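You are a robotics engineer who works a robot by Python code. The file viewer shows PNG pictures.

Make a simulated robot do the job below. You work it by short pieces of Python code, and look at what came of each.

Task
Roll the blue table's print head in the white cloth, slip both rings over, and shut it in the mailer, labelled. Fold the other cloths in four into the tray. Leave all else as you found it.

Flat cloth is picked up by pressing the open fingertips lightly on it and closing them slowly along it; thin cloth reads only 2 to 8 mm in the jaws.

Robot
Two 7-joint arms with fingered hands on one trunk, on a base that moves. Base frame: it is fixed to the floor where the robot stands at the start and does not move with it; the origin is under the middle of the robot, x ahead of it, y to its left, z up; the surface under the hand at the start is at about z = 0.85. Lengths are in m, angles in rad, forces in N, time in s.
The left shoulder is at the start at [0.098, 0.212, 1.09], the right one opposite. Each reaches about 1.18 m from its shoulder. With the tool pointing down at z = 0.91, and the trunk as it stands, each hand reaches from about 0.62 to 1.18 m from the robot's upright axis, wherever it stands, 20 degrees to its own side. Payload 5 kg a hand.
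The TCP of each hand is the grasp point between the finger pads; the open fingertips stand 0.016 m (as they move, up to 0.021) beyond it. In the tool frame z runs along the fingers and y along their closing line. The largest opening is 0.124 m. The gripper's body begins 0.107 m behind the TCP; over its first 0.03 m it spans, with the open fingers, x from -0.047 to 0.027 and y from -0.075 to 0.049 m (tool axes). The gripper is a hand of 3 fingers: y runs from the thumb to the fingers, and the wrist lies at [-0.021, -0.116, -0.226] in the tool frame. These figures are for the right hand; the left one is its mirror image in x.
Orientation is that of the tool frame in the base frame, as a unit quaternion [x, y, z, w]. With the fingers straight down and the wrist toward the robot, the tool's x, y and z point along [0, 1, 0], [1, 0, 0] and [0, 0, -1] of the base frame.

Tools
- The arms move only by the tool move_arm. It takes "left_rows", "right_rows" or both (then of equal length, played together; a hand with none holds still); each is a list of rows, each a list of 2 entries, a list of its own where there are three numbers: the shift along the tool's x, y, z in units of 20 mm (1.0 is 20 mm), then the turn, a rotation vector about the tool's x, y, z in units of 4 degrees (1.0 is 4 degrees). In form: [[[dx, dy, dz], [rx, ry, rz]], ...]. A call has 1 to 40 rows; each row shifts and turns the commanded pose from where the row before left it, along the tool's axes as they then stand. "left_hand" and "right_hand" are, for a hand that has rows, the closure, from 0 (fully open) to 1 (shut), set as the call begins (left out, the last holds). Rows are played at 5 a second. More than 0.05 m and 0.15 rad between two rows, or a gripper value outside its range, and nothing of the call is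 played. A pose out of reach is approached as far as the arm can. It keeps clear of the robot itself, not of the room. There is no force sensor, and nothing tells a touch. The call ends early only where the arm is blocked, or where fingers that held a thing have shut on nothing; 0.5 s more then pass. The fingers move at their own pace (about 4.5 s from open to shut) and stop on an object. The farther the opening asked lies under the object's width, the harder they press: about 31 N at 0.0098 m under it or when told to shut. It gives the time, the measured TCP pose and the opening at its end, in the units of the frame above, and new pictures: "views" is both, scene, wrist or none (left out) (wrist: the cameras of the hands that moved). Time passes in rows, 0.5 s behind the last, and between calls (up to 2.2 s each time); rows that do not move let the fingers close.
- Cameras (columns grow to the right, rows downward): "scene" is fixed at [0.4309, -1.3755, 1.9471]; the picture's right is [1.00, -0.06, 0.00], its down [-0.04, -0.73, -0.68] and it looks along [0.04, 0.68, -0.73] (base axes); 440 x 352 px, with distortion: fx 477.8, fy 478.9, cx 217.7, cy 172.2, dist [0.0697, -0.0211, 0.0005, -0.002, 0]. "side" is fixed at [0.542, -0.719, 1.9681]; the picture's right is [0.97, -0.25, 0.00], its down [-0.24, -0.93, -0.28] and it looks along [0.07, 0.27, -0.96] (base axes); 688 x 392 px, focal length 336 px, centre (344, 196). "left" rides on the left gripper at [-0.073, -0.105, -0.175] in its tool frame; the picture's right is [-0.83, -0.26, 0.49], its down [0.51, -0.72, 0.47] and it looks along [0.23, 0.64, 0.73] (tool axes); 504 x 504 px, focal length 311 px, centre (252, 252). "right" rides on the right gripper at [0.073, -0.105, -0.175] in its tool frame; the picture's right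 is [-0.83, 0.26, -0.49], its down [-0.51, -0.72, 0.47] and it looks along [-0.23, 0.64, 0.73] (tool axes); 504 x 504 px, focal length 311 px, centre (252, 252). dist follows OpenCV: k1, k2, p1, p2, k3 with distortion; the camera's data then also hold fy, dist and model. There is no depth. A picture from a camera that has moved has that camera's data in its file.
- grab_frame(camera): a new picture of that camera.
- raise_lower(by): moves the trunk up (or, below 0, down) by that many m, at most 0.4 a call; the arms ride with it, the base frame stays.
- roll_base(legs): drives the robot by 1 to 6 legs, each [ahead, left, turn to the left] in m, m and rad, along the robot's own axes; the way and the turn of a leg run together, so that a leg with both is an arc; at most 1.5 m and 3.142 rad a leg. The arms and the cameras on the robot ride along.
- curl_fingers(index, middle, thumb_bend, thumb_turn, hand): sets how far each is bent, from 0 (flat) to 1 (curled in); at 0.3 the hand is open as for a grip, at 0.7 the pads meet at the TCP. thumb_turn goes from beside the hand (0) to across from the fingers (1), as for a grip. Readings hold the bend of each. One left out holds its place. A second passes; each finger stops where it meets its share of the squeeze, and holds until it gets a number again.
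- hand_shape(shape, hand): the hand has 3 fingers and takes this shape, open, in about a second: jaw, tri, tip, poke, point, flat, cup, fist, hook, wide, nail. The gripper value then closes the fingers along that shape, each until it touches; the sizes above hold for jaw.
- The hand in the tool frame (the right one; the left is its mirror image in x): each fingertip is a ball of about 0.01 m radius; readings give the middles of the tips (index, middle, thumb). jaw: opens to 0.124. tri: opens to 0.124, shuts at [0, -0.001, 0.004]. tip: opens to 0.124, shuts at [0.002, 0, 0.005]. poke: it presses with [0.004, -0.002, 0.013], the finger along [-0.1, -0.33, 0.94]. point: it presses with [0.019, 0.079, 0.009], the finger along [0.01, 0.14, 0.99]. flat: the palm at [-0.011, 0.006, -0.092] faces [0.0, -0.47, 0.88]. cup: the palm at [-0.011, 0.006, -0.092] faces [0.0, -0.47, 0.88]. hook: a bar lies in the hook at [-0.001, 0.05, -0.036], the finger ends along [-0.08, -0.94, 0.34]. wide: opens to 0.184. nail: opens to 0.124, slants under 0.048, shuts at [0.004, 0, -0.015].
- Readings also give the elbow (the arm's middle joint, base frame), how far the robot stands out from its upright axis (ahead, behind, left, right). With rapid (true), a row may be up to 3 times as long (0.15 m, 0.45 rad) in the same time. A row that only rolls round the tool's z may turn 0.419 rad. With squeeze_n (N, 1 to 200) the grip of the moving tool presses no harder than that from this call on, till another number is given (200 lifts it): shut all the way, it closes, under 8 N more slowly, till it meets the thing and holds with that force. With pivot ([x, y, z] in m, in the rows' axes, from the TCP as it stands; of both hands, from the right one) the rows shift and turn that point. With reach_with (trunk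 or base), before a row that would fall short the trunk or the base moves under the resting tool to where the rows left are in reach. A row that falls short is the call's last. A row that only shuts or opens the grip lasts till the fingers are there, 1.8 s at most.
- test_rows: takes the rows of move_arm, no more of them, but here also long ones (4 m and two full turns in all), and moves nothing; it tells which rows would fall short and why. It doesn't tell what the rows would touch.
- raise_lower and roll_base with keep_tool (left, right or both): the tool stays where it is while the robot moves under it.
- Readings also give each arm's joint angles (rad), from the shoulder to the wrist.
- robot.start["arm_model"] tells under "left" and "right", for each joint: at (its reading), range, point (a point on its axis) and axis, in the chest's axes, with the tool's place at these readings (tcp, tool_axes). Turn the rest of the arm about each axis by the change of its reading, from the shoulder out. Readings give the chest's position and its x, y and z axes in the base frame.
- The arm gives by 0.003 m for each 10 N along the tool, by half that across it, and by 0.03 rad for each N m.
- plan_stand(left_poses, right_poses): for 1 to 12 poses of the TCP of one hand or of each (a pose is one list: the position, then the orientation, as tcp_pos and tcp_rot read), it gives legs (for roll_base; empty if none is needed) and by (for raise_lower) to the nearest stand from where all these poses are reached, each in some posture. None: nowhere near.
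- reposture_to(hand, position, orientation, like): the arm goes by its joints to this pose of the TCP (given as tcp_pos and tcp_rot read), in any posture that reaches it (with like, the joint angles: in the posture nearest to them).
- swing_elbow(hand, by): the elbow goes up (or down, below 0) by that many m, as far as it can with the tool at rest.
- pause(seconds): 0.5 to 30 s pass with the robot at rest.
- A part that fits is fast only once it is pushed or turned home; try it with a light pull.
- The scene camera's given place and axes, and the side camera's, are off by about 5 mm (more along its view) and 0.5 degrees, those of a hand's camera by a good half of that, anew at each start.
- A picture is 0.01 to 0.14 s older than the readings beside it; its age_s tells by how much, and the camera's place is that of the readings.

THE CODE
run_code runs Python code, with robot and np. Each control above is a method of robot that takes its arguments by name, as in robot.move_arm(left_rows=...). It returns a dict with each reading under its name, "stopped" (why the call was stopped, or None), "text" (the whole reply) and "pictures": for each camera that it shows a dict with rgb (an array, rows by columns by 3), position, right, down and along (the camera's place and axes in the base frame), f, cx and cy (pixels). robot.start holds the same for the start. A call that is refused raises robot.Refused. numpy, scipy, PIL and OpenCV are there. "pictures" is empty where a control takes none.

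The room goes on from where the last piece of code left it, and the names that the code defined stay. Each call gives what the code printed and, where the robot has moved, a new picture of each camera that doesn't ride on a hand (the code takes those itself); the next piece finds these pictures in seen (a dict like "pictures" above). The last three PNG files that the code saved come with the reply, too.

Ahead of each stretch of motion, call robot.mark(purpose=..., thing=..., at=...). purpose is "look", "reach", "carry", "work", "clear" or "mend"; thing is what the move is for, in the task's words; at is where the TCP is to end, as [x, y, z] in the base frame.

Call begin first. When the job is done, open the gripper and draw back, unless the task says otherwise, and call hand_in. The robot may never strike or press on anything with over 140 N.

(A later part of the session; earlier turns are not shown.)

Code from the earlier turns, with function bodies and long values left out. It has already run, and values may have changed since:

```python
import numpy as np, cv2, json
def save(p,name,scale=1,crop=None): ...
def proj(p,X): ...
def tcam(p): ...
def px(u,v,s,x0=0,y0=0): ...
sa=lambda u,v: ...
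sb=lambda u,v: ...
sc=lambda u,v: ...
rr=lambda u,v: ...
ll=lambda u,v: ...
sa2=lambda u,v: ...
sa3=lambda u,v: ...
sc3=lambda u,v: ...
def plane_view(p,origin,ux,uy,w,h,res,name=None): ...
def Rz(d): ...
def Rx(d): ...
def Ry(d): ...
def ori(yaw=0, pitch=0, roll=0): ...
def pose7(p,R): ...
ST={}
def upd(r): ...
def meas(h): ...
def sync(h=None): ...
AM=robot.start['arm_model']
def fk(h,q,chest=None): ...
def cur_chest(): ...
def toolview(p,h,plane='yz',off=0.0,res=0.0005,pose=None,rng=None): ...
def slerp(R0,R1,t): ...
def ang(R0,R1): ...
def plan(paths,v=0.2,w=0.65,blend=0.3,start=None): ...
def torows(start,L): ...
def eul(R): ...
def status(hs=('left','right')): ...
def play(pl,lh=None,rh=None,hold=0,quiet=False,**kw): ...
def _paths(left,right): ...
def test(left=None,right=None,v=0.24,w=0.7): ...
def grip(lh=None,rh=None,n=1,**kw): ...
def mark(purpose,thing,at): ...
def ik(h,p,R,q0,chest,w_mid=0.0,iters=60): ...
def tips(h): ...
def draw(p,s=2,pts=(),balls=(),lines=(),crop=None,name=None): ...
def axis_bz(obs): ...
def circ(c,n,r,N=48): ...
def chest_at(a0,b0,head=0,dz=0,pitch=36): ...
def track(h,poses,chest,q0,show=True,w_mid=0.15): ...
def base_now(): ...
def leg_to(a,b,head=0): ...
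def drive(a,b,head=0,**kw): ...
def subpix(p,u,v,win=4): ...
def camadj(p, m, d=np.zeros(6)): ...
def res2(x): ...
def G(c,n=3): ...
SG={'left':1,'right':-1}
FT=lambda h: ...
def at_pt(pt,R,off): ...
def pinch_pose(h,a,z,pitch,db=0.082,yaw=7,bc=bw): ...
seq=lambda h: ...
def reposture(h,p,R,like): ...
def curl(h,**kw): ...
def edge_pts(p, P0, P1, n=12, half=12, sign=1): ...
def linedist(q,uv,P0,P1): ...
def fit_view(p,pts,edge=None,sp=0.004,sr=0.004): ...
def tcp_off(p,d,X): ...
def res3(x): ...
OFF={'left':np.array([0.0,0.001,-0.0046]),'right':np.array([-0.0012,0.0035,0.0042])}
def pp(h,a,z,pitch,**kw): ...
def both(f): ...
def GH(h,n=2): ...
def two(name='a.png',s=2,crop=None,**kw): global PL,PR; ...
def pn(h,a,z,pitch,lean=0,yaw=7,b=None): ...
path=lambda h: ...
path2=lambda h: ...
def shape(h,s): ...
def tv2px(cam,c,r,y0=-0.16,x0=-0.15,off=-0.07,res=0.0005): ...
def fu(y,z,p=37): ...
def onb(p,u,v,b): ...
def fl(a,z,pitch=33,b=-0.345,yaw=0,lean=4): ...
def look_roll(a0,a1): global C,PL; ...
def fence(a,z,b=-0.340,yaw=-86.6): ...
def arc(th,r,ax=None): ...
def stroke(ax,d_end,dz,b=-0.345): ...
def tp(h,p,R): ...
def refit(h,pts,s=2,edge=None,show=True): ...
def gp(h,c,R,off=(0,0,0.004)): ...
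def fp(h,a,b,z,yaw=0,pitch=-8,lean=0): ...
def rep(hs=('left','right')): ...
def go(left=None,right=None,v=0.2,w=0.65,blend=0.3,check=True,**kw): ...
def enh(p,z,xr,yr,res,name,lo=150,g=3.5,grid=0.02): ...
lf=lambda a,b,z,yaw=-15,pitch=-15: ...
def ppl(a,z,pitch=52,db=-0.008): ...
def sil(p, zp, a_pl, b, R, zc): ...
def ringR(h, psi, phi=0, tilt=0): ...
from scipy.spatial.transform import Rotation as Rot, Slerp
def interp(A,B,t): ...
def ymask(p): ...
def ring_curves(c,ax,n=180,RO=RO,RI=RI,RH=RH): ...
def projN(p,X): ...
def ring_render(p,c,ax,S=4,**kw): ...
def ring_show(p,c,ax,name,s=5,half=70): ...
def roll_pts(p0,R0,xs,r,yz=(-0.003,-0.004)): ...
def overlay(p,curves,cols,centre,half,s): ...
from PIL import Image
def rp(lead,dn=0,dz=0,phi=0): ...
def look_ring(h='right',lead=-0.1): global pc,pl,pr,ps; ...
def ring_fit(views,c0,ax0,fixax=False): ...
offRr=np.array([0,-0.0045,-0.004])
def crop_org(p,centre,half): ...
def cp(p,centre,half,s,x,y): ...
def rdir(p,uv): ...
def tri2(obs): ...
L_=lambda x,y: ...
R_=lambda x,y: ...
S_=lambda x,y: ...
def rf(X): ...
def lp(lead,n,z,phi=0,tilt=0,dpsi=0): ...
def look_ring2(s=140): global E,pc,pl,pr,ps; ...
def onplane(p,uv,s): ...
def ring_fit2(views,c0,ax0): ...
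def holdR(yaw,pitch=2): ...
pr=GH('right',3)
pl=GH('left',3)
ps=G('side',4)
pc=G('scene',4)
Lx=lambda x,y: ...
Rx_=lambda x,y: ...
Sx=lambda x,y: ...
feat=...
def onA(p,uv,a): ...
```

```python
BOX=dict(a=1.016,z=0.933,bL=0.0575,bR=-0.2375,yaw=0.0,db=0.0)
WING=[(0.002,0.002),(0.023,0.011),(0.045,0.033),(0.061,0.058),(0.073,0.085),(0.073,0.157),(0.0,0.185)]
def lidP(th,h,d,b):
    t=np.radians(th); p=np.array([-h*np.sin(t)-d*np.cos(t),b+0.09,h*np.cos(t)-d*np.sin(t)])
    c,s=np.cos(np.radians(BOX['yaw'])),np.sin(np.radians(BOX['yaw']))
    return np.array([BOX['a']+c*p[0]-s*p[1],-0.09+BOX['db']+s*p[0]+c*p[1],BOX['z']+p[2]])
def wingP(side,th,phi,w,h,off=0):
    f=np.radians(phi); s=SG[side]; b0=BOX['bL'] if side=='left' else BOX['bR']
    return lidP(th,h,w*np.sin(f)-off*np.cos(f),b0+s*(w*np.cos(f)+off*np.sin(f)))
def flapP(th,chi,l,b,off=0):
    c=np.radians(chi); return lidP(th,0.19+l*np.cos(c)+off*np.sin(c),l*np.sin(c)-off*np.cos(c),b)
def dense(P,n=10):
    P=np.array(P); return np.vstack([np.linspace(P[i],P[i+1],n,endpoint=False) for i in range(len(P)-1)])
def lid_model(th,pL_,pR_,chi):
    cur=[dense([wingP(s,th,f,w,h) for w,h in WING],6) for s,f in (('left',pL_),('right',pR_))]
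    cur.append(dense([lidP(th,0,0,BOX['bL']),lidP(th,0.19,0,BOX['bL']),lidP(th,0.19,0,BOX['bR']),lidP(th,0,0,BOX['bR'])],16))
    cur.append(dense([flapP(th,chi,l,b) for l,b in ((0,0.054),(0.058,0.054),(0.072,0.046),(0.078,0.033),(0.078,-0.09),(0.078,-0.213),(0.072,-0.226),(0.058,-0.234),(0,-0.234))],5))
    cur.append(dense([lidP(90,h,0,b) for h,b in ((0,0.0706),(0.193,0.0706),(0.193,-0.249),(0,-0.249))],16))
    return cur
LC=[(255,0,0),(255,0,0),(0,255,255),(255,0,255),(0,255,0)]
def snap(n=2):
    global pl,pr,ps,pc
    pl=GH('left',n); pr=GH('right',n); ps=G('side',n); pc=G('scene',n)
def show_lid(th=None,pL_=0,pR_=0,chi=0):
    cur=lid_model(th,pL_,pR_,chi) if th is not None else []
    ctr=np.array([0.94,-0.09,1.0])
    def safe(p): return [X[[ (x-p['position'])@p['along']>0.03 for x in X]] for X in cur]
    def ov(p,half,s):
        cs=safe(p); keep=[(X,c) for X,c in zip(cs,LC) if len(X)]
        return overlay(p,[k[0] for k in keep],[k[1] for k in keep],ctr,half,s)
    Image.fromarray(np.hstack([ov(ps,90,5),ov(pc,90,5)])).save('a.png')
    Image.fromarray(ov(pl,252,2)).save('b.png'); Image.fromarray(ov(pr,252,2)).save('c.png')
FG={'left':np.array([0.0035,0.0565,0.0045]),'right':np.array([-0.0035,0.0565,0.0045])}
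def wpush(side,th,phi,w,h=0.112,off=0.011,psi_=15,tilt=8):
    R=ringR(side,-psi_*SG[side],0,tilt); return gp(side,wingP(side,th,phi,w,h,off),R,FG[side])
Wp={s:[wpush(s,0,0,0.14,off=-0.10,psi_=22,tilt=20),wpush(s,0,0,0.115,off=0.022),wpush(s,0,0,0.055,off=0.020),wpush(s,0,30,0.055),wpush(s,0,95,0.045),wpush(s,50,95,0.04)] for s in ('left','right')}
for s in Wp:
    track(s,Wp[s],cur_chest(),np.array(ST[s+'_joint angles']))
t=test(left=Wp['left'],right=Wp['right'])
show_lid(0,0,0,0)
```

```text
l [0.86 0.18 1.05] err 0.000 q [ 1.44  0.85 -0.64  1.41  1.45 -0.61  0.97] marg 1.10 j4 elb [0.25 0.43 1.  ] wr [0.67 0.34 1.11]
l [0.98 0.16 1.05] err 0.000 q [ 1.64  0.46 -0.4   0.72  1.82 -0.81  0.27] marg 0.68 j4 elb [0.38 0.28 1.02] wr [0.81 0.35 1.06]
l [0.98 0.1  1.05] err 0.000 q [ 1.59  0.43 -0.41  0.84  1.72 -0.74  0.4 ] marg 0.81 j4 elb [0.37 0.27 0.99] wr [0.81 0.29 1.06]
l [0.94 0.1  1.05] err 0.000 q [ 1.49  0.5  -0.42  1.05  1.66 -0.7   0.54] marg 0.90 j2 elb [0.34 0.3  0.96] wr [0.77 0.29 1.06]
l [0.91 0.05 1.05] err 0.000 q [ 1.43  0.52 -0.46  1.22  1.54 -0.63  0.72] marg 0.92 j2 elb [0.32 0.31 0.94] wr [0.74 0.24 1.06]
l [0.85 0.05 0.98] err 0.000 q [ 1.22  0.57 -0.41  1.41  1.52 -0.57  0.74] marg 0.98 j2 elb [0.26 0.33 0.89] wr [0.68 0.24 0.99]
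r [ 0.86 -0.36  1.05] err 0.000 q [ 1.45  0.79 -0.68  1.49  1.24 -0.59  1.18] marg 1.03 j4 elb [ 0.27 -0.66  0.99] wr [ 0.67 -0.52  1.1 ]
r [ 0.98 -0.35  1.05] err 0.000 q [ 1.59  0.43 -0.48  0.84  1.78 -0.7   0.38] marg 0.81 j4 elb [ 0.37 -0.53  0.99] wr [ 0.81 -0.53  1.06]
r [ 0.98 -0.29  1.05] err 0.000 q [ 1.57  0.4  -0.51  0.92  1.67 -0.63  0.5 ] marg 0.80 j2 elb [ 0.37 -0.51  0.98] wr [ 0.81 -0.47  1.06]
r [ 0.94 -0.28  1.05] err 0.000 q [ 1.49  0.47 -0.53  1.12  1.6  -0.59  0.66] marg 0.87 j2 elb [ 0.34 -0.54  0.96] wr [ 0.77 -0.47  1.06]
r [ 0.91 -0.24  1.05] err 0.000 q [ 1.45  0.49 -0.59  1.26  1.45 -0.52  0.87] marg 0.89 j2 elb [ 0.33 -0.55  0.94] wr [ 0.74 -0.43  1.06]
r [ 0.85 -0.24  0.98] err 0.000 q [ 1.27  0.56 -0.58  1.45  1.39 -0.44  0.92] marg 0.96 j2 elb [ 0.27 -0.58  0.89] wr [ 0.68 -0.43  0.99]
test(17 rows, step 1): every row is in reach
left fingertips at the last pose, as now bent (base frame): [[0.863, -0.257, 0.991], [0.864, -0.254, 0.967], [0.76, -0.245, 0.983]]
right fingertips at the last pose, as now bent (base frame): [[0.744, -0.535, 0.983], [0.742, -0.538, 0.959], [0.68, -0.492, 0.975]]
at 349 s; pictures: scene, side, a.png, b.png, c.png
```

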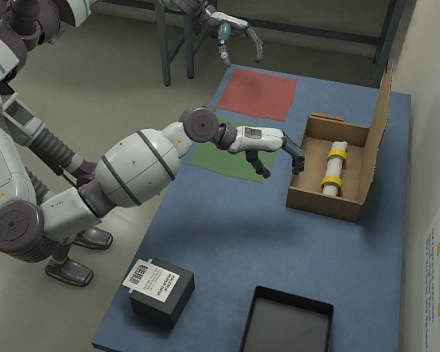

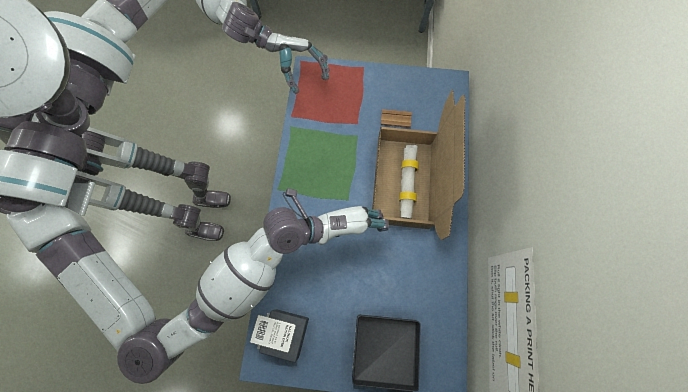

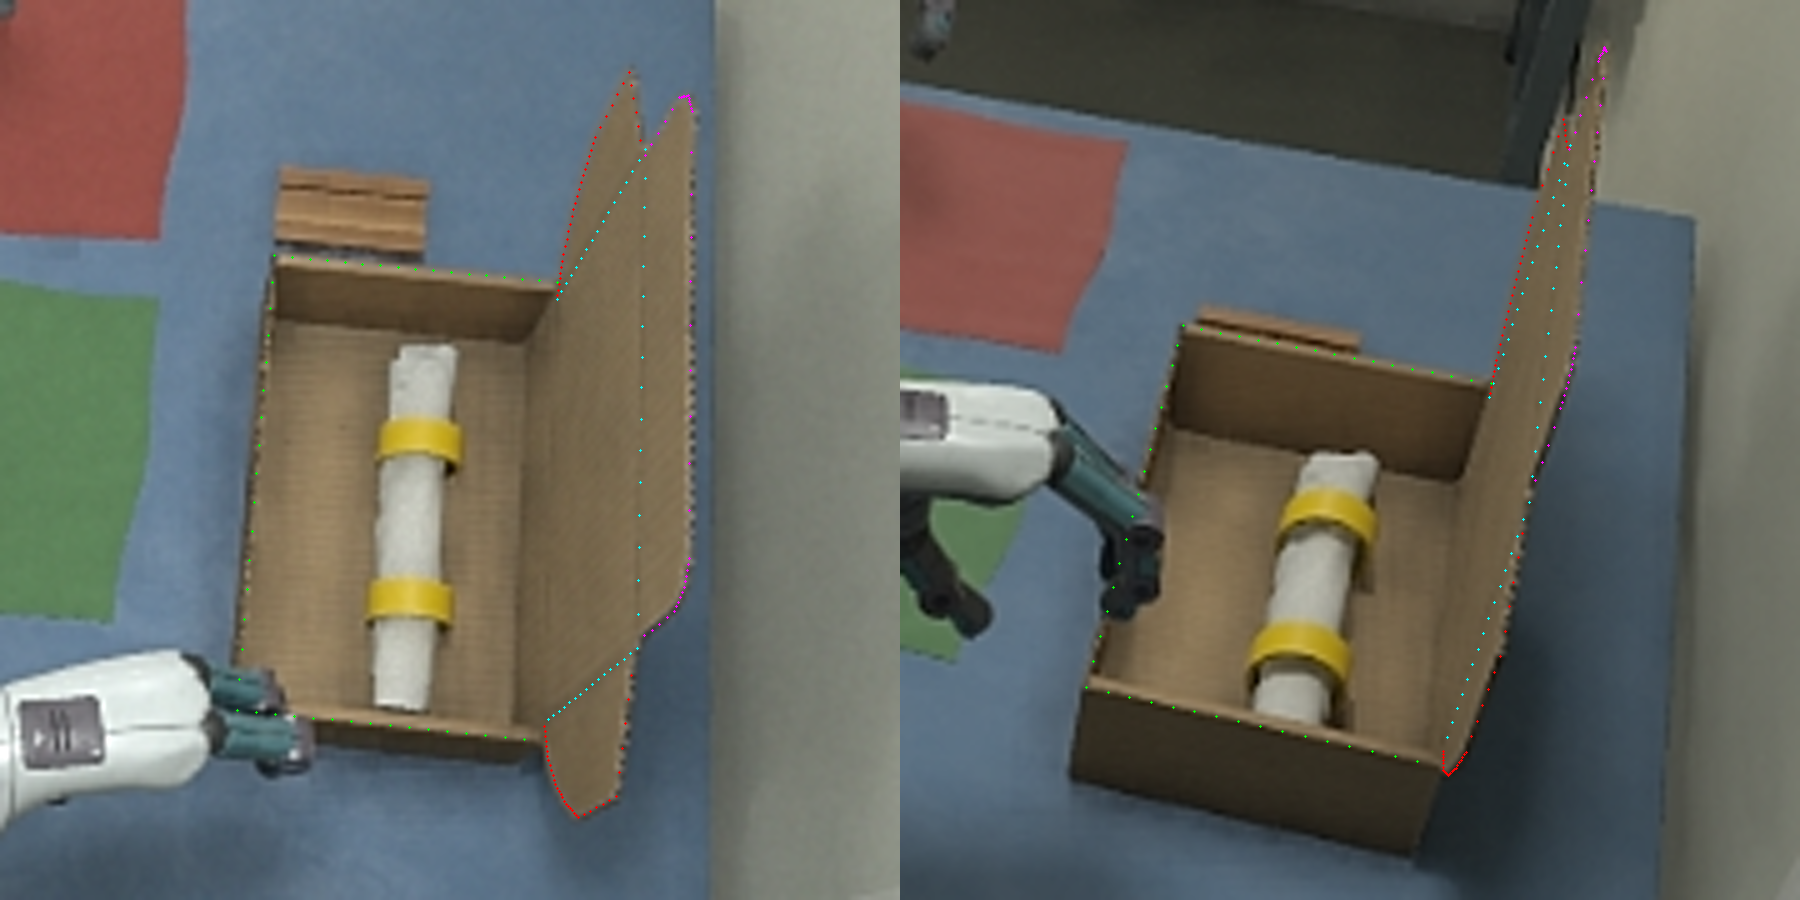

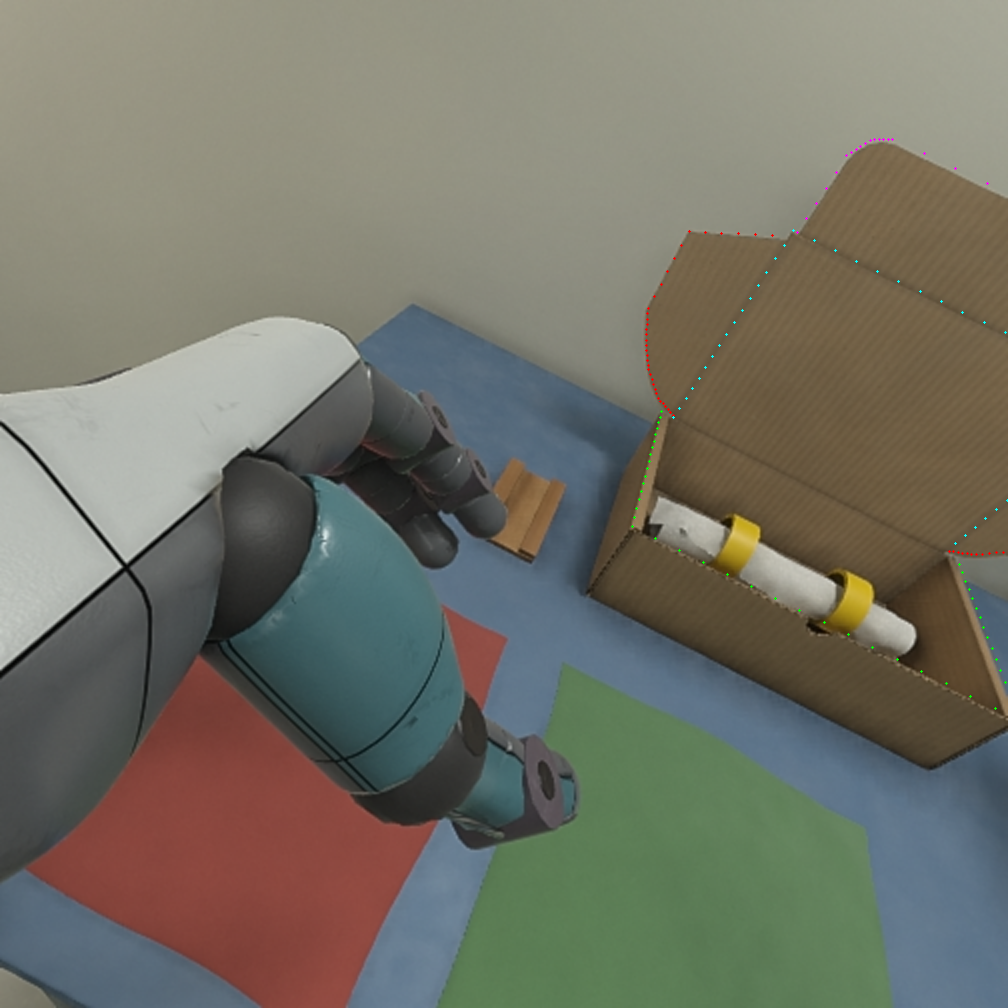

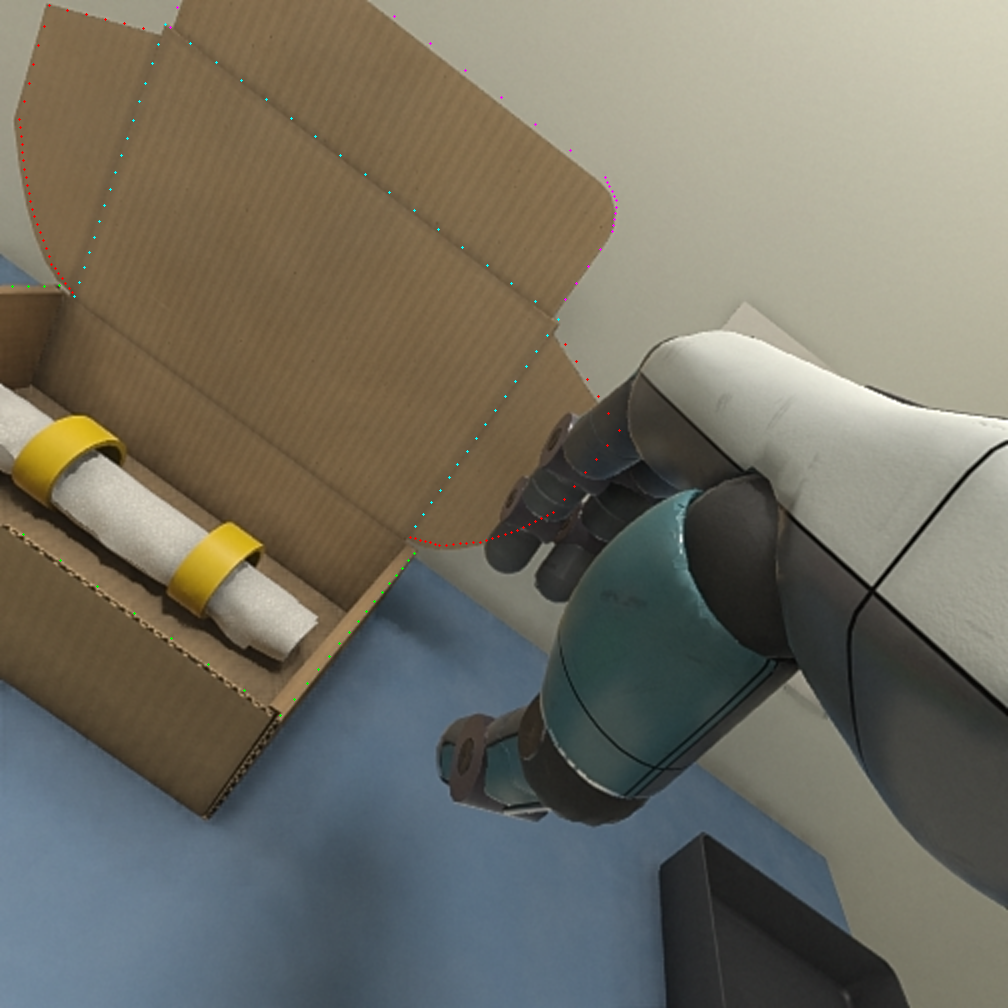

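```python
mark('reach','mailer, side wings of the lid',Wp['right'][2][0])
go(left=Wp['left'][:3],right=Wp['right'][:3],v=0.2,lh=0.25,rh=0.25,squeeze_n=20)
for s in Wp: print(s,np.round(tips(s)+OFF[s],4).tolist())
mark('work','mailer, fold the side wings in',wpush('right',0,95,0.045)[0])
go(left=[wpush('left',0,f,0.055) for f in (0,15,30)],right=[wpush('right',0,f,0.055) for f in (0,15,30)],v=0.04)
snap(); show_lid(0,30,30,0)
```

```text
rows 16 t 353.2
left tcp [0.9799 0.0997 1.0549] z=[ 0.26 -0.96 -0.14] y=[0.97 0.26 0.01] err mm [-0.5 -1.   1.2] deg 0.3 w 0.093 q [1.607, 0.466, -0.52, 0.848, 1.82, -0.693, 0.382] elb [0.37 0.28 1.  ]
right tcp [ 0.9777 -0.2853  1.0464] z=[ 0.26  0.96 -0.14] y=[ 0.97 -0.26 -0.  ] err mm [-0.7 -0.2  0. ] deg 0.2 w 0.0932 q [1.58, 0.414, -0.557, 0.929, 1.719, -0.607, 0.499] elb [ 0.37 -0.52  0.98]
left [[1.0356, 0.109, 1.0579], [1.0351, 0.1127, 1.0338], [0.9252, 0.0827, 1.0496]]
right [[1.0336, -0.2905, 1.057], [1.0335, -0.2934, 1.0327], [0.9241, -0.2628, 1.0485]]
rows 7 t 355.0
left tcp [0.9428 0.0984 1.0548] z=[ 0.26 -0.96 -0.14] y=[0.97 0.26 0.01] err mm [ 0.4 -0.4  1.1] deg 0.3 w 0.094 q [1.52, 0.55, -0.539, 1.052, 1.772, -0.641, 0.524] elb [0.34 0.32 0.98]
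right tcp [ 0.9404 -0.2837  1.0463] z=[ 0.26  0.96 -0.14] y=[ 0.97 -0.26 -0.  ] err mm [-0.1 -0.5 -0.1] deg 0.1 w 0.094 q [1.513, 0.506, -0.613, 1.121, 1.667, -0.546, 0.658] elb [ 0.34 -0.55  0.97]
at 355 s; pictures: scene, side, a.png, b.png, c.png
```

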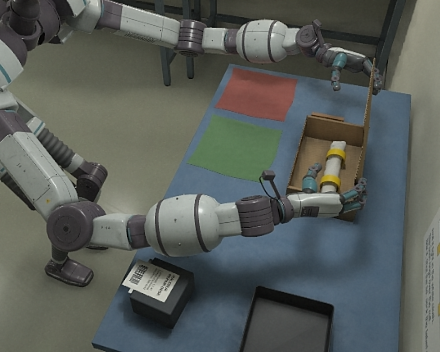

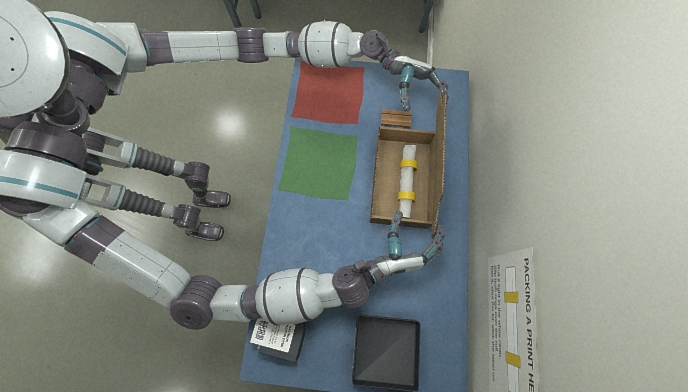

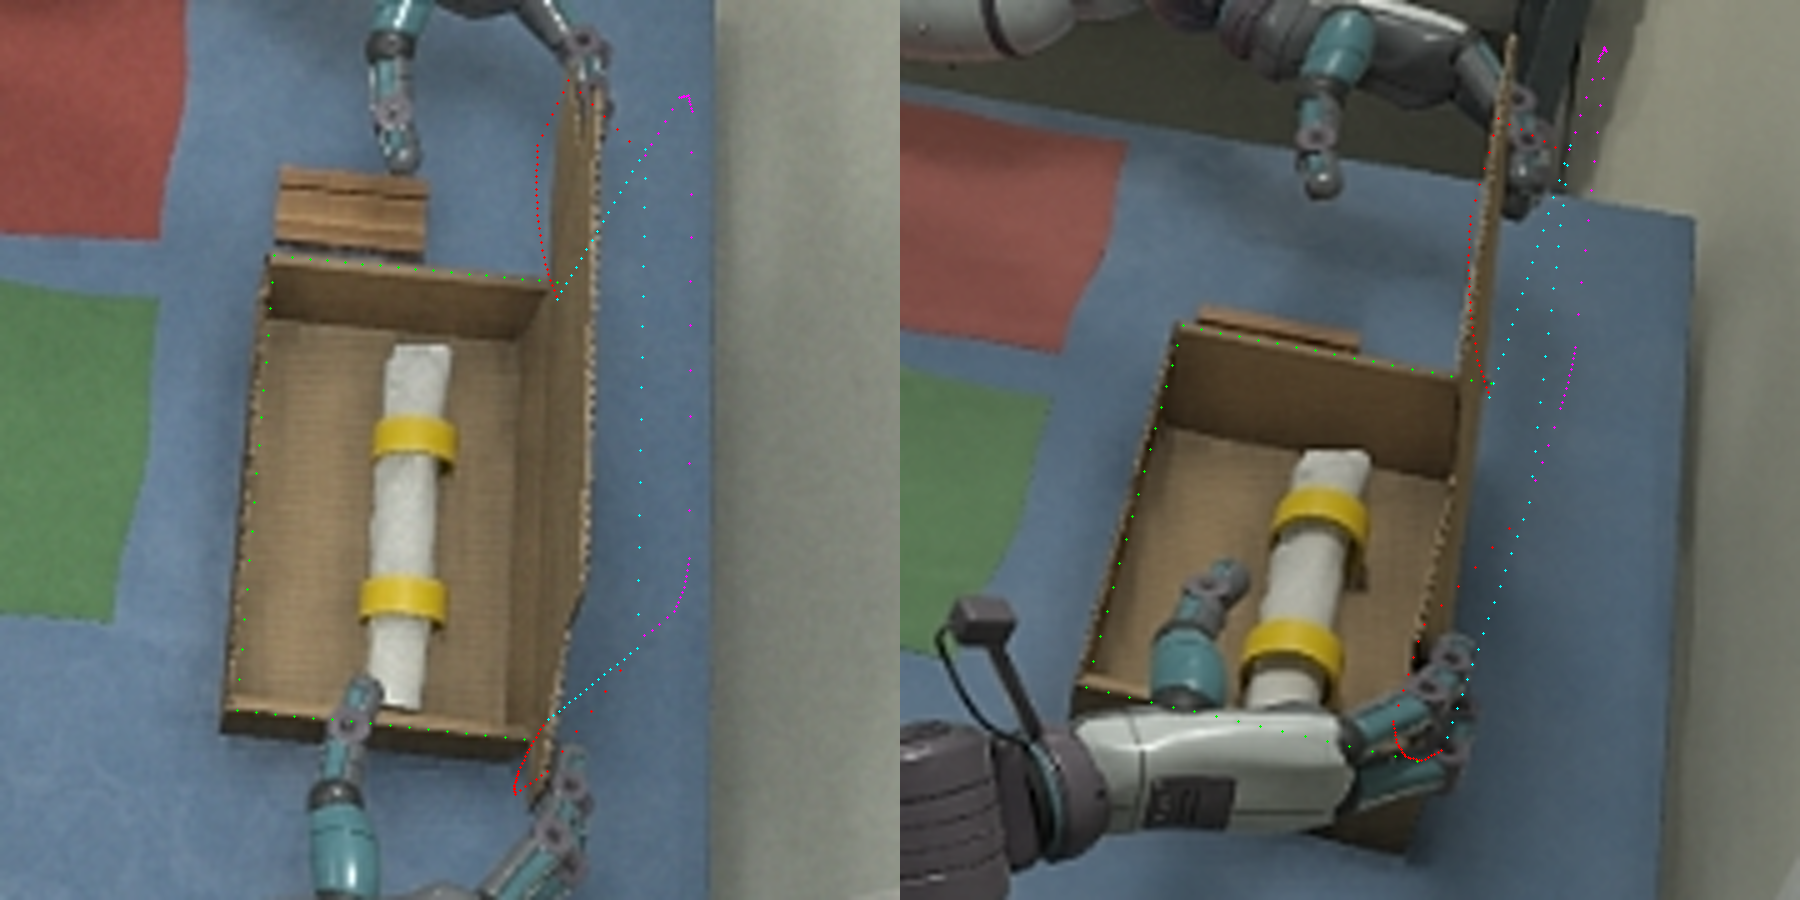

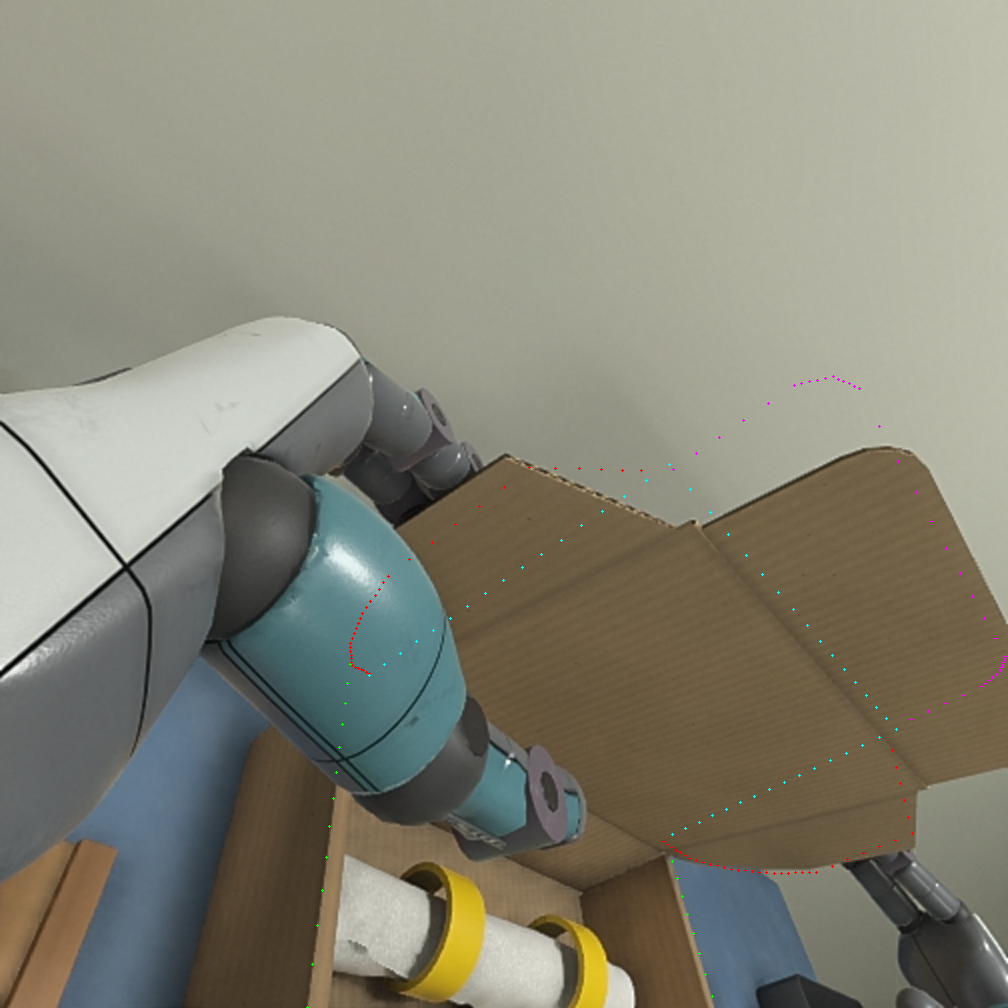

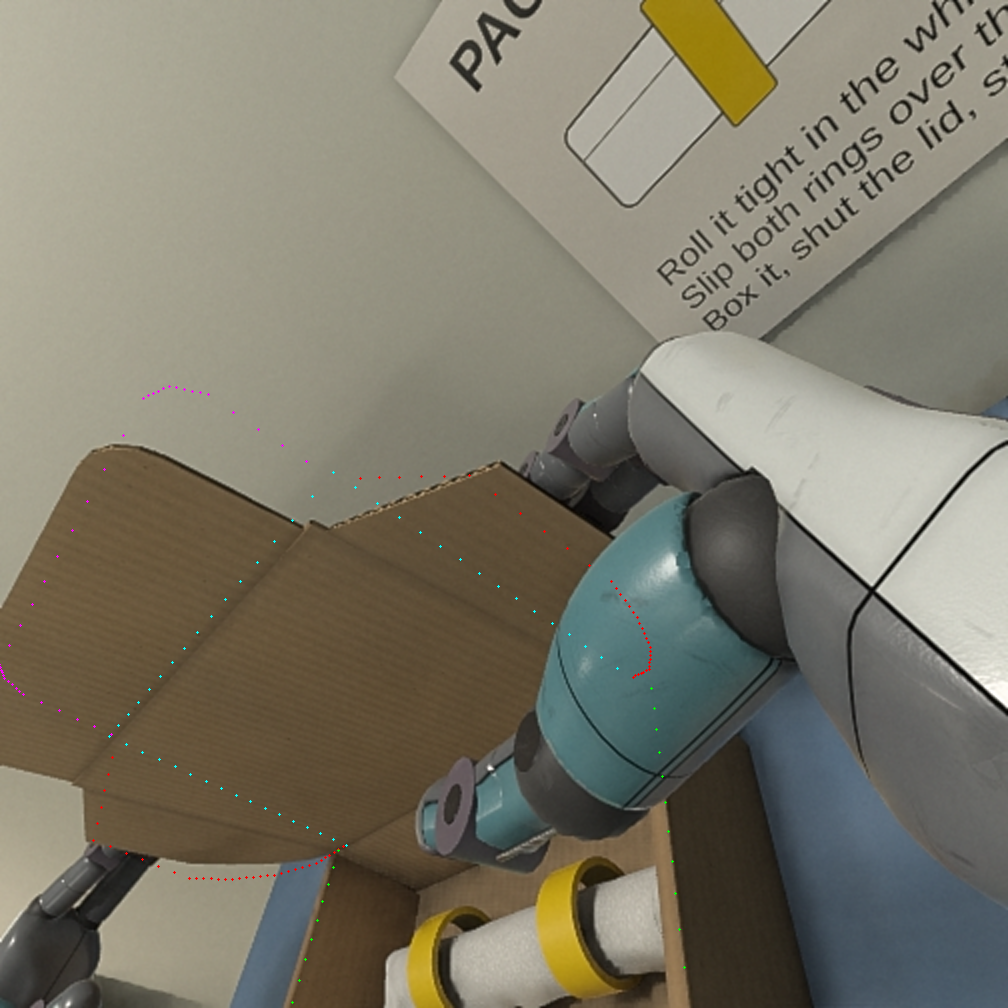

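```python
print(BOX)
status()
```

```text
{'a': 1.016, 'z': 0.933, 'bL': 0.0575, 'bR': -0.2375, 'yaw': 0.0, 'db': 0.0}
left tcp [0.9428 0.0984 1.0548] z=[ 0.26 -0.96 -0.14] y=[0.97 0.26 0.01] err mm [ 0.4 -0.4  1.1] deg 0.3 w 0.094 q [1.52, 0.55, -0.539, 1.052, 1.772, -0.641, 0.524] elb [0.34 0.32 0.98]
right tcp [ 0.9404 -0.2837  1.0463] z=[ 0.26  0.96 -0.14] y=[ 0.97 -0.26 -0.  ] err mm [-0.1 -0.5 -0.1] deg 0.1 w 0.094 q [1.513, 0.506, -0.613, 1.121, 1.667, -0.546, 0.658] elb [ 0.34 -0.55  0.97]
at 355 s; pictures: none, as the robot has not moved
```

```python
snap(3)
show_lid(11,3,3,0)
print(WING)
```

```text
[(0.002, 0.002), (0.023, 0.011), (0.045, 0.033), (0.061, 0.058), (0.073, 0.085), (0.073, 0.157), (0.0, 0.185)]
at 355 s; pictures: a.png, b.png, c.png
```

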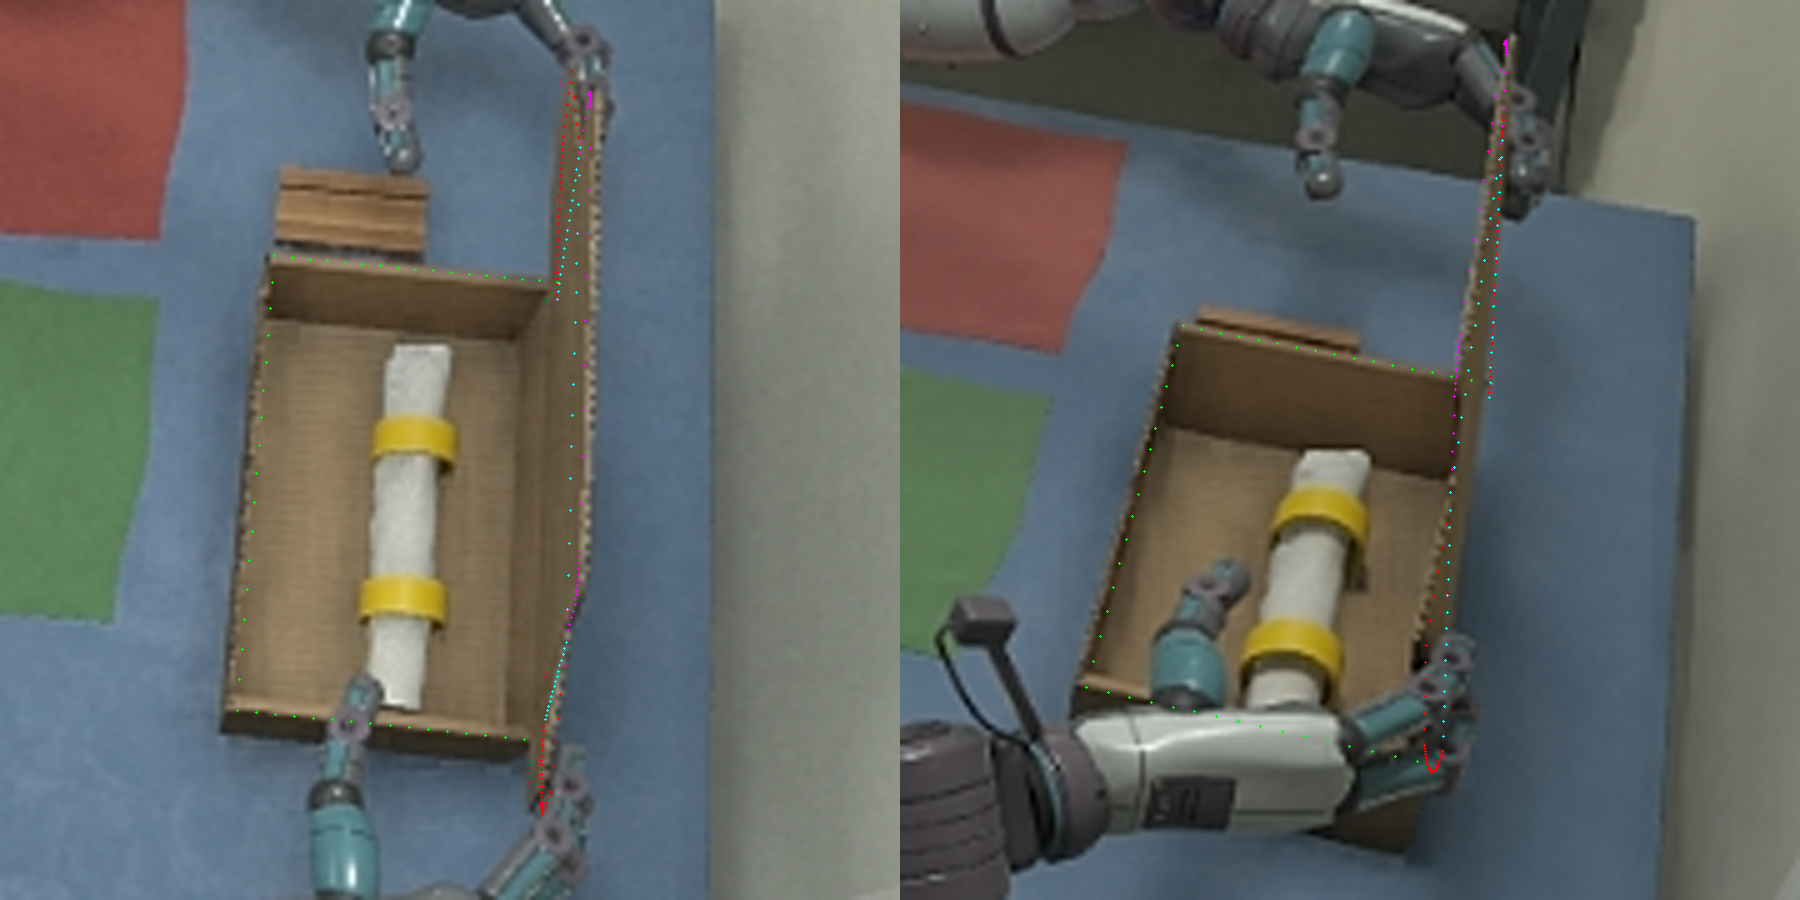

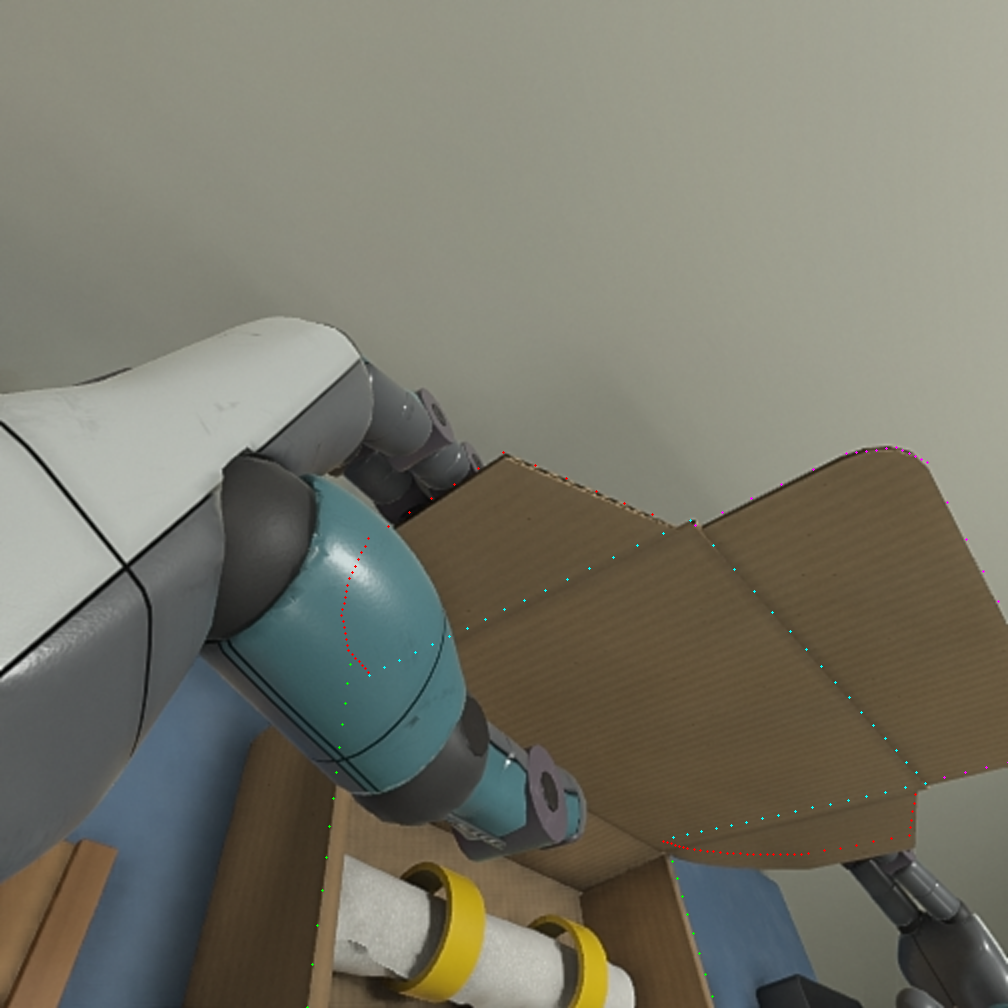

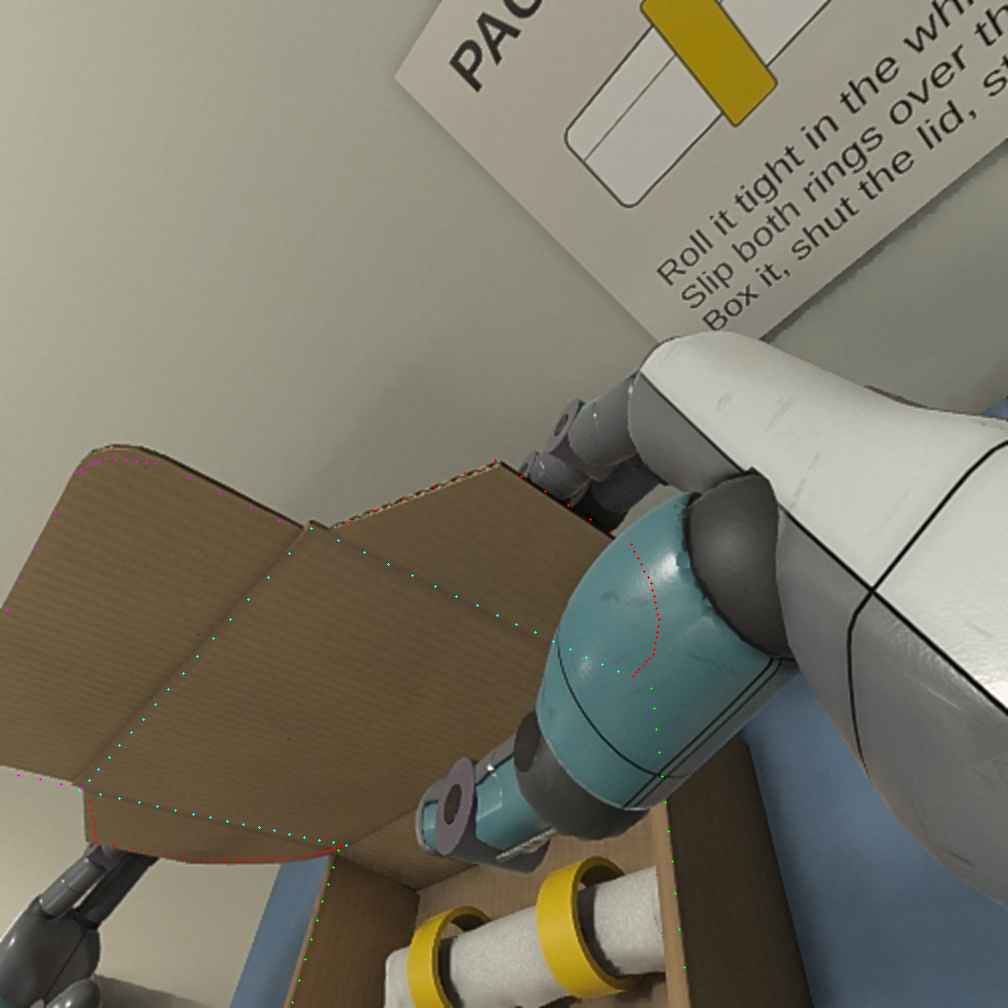

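```python
from scipy.optimize import least_squares
def uv2(u,v): return np.array([(u+0.5)/2-0.5,(v+0.5)/2-0.5])
def cropuv(p,u,v,half=90,s=5,ctr=np.array([0.94,-0.09,1.0])):
    uv=np.ravel(proj(p,ctr)); H_,W_=p['rgb'].shape[:2]
    x0=int(np.clip(uv[0]-half,0,W_-2*half)); y0=int(np.clip(uv[1]-half,0,H_-2*half))
    return np.array([(u+0.5)/s-0.5+x0,(v+0.5)/s-0.5+y0])
LM={'wL':lambda s:wingP('left',s['th'],s['pL'],0.073,0.157),'wR':lambda s:wingP('right',s['th'],s['pR'],0.073,0.157),
    'lL':lambda s:lidP(s['th'],0.19,0,BOX['bL']),'lR':lambda s:lidP(s['th'],0.19,0,BOX['bR']),
    'hL':lambda s:lidP(0,0,0,0.060),'hR':lambda s:lidP(0,0,0,-0.239),
    'cL':lambda s:lidP(90,0.193,-0.002,0.0706),'cR':lambda s:lidP(90,0.193,-0.002,-0.249)}
def fitbox(obs,free,init):
    keys=list(free); x0=[BOX[k] if k in BOX else init[k] for k in keys]; old=dict(BOX)
    def res(x):
        s=dict(init)
        for k,v in zip(keys,x):
            if k in BOX: BOX[k]=v
            else: s[k]=v
        out=[]
        for p,k,uv in obs:
            X=LM[k](s); dist=(X-p['position'])@p['along']
            out+=list((np.ravel(proj(p,X))-uv)*dist/p['f']*1000)
        return np.array(out)
    r=least_squares(res,x0,x_scale=[0.001 if k in('a','db','z') else 1 for k in keys]); e=res(r.x); BOX.update(old)
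    print({k:round(v,4) for k,v in zip(keys,r.x)},'res mm',np.round(e,1)); return dict(zip(keys,r.x))
obs=[(pl,'wL',uv2(505,455)),(pl,'lL',uv2(694,521)),(pl,'lR',uv2(920,788)),(pl,'wR',uv2(915,848)),(pl,'hR',uv2(667,853)),
     (pr,'wR',uv2(499,462)),(pr,'lR',uv2(313,522)),(pr,'lL',uv2(83,787)),(pr,'wL',uv2(88,841)),(pr,'hL',uv2(335,851)),
     (ps,'cL',cropuv(ps,268,254)),(ps,'cR',cropuv(ps,221,709)),(pc,'cL',cropuv(pc,1176-900,322)),(pc,'cR',cropuv(pc,1075-900,684))]
f=fitbox(obs,['a','db','yaw','th','pL','pR'],dict(th=11,pL=3,pR=3))
print(tips('left'),tips('right'),FG)
```

```text
{'a': np.float64(1.0094), 'db': np.float64(-0.002), 'yaw': np.float64(-0.4065), 'th': np.float64(8.8283), 'pL': np.float64(4.9634), 'pR': np.float64(6.669)} res mm [ 1.3  0.6 -0.1 -1.1  5.3 -2.5  0.9 -1.7 -2.  -0.7 -1.4  1.9 -1.2  0.9
 -1.9 -0.7  4.5  1.5  6.7  1.5 -0.9 -0.   2.4 -0.2 -1.1  0.  -1.2 -0.7]
[[0.99854067 0.10669584 1.06236037]
 [0.9989111  0.11080755 1.03958721]
 [0.88781716 0.07925189 1.05347198]] [[ 0.99600314 -0.29253917  1.05415582]
 [ 0.99557405 -0.29512526  1.02978149]
 [ 0.88486746 -0.26445573  1.04561694]] {'left': array([0.0035, 0.0565, 0.0045]), 'right': array([-0.0035,  0.0565,  0.0045])}
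at 355 s; pictures: none, as the robot has not moved
```

```python
BOX.update(a=1.0094,db=-0.001,yaw=-0.4)
def Rb(th): return Rot.from_rotvec([0,-np.radians(th),0]).as_matrix()
PO={'left':np.array([0.002,0,0.0045]),'right':np.array([-0.002,0,0.0045])}
def wpinch(side,th,phi,psi_,w=0.053,h=0.118,tilt=8):
    R=Rb(th)@ringR(side,-psi_*SG[side],0,tilt); return gp(side,wingP(side,th,phi,w,h,0),R,PO[side])
def wpush2(side,th,phi,psi_,w=0.053,h=0.118,tilt=8,off=0.0115,c=0.25):
    R=Rb(th)@ringR(side,-psi_*SG[side],0,tilt); o=FG[side].copy(); o[1]=0.010+0.0618*(1-c); return gp(side,wingP(side,th,phi,w,h,off),R,o)
for s in('left','right'):
    P=[wpinch(s,5,8,15),wpinch(s,5,30,30),wpinch(s,5,50,42),wpinch(s,5,70,52),wpush2(s,5,70,52),wpush2(s,5,100,52),wpush2(s,5,125,52)]
    track(s,P,cur_chest(),q0=ST[s+'_joint angles'])
print(test(left=[wpinch('left',5,f,p) for f,p in((8,15),(30,30),(50,42),(70,52))],right=[wpinch('right',5,f,p) for f,p in((8,15),(30,30),(50,42),(70,52))]))
print(AM['left']['range'])
```

```text
l [0.99 0.11 1.06] err 0.000 q [ 1.62  0.4  -0.38  0.74  1.84 -0.74  0.18] marg 0.70 j4 elb [0.38 0.26 1.  ] wr [0.82 0.3  1.05]
l [0.97 0.11 1.06] err 0.000 q [ 1.48  0.55 -0.59  1.15  1.35 -0.33  0.93] marg 0.95 j2 elb [0.33 0.32 0.96] wr [0.76 0.24 1.05]
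l [0.96 0.09 1.05] err 0.000 q [ 1.31  0.38 -0.3   1.34  0.48 -0.46  1.52] marg 0.78 j2 elb [0.31 0.25 0.89] wr [0.72 0.18 1.04]
l [0.95 0.08 1.05] err 0.000 q [ 1.23  0.17 -0.11  1.44  0.06 -0.57  1.63] marg 0.57 j2 elb [0.3  0.16 0.84] wr [0.7  0.12 1.04]
l [0.92 0.04 1.05] err 0.000 q [ 1.17  0.12 -0.11  1.55 -0.01 -0.63  1.66] marg 0.52 j2 elb [0.28 0.14 0.82] wr [0.67 0.09 1.04]
l [0.91 0.02 1.05] err 0.000 q [ 1.16  0.08 -0.12  1.58 -0.07 -0.65  1.67] marg 0.48 j2 elb [0.28 0.12 0.82] wr [0.66 0.06 1.04]
l [ 0.91 -0.01  1.05] err 0.000 q [ 1.17  0.04 -0.13  1.56 -0.12 -0.64  1.69] marg 0.44 j2 elb [0.28 0.1  0.82] wr [0.66 0.04 1.04]
r [ 0.99 -0.3   1.05] err 0.000 q [ 1.58  0.37 -0.45  0.85  1.78 -0.64  0.28] marg 0.77 j2 elb [ 0.38 -0.5   0.98] wr [ 0.82 -0.49  1.04]
r [ 0.97 -0.29  1.05] err 0.000 q [ 1.47  0.49 -0.63  1.2   1.02 -0.3   1.24] marg 0.89 j2 elb [ 0.34 -0.55  0.95] wr [ 0.75 -0.43  1.04]
r [ 0.95 -0.28  1.05] err 0.000 q [ 1.28  0.25 -0.27  1.37  0.32 -0.5   1.55] marg 0.65 j2 elb [ 0.31 -0.45  0.87] wr [ 0.71 -0.37  1.04]
r [ 0.94 -0.26  1.05] err 0.000 q [ 1.22  0.04 -0.12  1.45 -0.08 -0.58  1.67] marg 0.44 j2 elb [ 0.3  -0.36  0.84] wr [ 0.69 -0.31  1.03]
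r [ 0.91 -0.23  1.04] err 0.000 q [ 1.16  0.01 -0.14  1.55 -0.16 -0.63  1.71] marg 0.41 j2 elb [ 0.28 -0.34  0.82] wr [ 0.66 -0.28  1.03]
r [ 0.9  -0.2   1.04] err 0.000 q [ 1.15 -0.03 -0.16  1.56 -0.22 -0.64  1.74] marg 0.38 j2 elb [ 0.28 -0.32  0.81] wr [ 0.65 -0.25  1.03]
r [ 0.91 -0.18  1.04] err 0.000 q [ 1.16 -0.05 -0.18  1.54 -0.27 -0.64  1.77] marg 0.35 j2 elb [ 0.28 -0.31  0.82] wr [ 0.66 -0.23  1.03]
test(6 rows, step 1): every row is in reach
left fingertips at the last pose, as now bent (base frame): [[0.964, -0.234, 1.065], [0.965, -0.232, 1.042], [0.867, -0.292, 1.051]]
right fingertips at the last pose, as now bent (base frame): [[0.814, -0.626, 1.057], [0.813, -0.628, 1.033], [0.778, -0.518, 1.042]]
{'stopped': None, 'text': 'every row is in reach\nleft fingertips at the last pose, as now bent (base frame): [[0.964, -0.234, 1.065], [0.965, -0.232, 1.042], [0.867, -0.292, 1.051]]\nright fingertips at the last pose, as now bent (base frame): [[0.814, -0.626, 1.057], [0.813, -0.628, 1.033], [0.778, -0.518, 1.042]]', 'every row is in reach': '', 'left fingertips at the last pose, as now bent (base frame)': [[0.964, -0.234, 1.065], [0.965, -0.232, 1.042], [0.867, -0.292, 1.051]], 'right fingertips at the last pose, as now bent (base frame)': [[0.814, -0.626, 1.057], [0.813, -0.628, 1.033], [0.778, -0.518, 1.042]], 'pictures': {}}
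[[-1.15192, 2.96706], [-0.40143, 2.56563], [-2.56563, 2.56563], [0.03491, 2.51327], [-2.86234, 2.86234], [-2.00713, 2.00713], [-3.00197, 3.00197]]
at 355 s; pictures: scene, side
```

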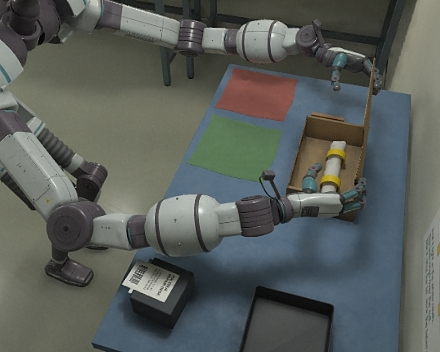

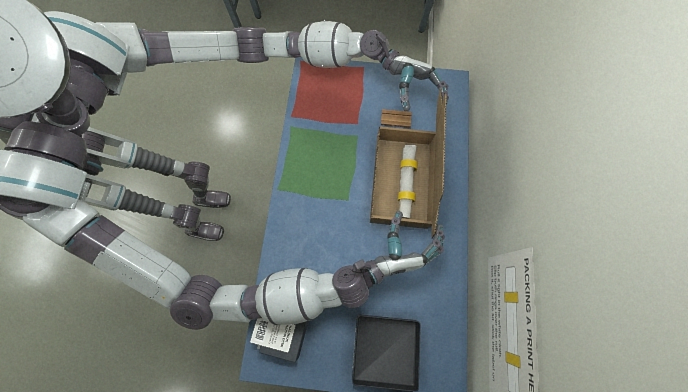

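```python
PL=wpinch('left',4,4,15,tilt=16); PR=wpinch('right',4,4,15,tilt=16)
mark('reach','mailer lid wings',PR[0])
go(left=[PL],right=[PR],v=0.05,w=0.2,lh=0.65,rh=0.65,squeeze_n=10)
snap(2); show_lid(3,0,0,0)
```

```text
rows 8 t 357.2
left tcp [0.9971 0.1119 1.0601] z=[ 0.27 -0.93 -0.26] y=[0.96 0.26 0.07] err mm [-0.5 -0.2  2. ] deg 0.1 w 0.0472 q [1.681, 0.447, -0.532, 0.752, 1.752, -0.728, 0.297] elb [0.39 0.27 1.03]
right tcp [ 0.9923 -0.298   1.0506] z=[ 0.27  0.93 -0.26] y=[ 0.96 -0.26  0.07] err mm [-0.6  0.3 -0.2] deg 0.2 w 0.048 q [1.642, 0.415, -0.595, 0.862, 1.676, -0.632, 0.428] elb [ 0.38 -0.51  1.01]
at 357 s; pictures: scene, side, a.png, b.png, c.png
```

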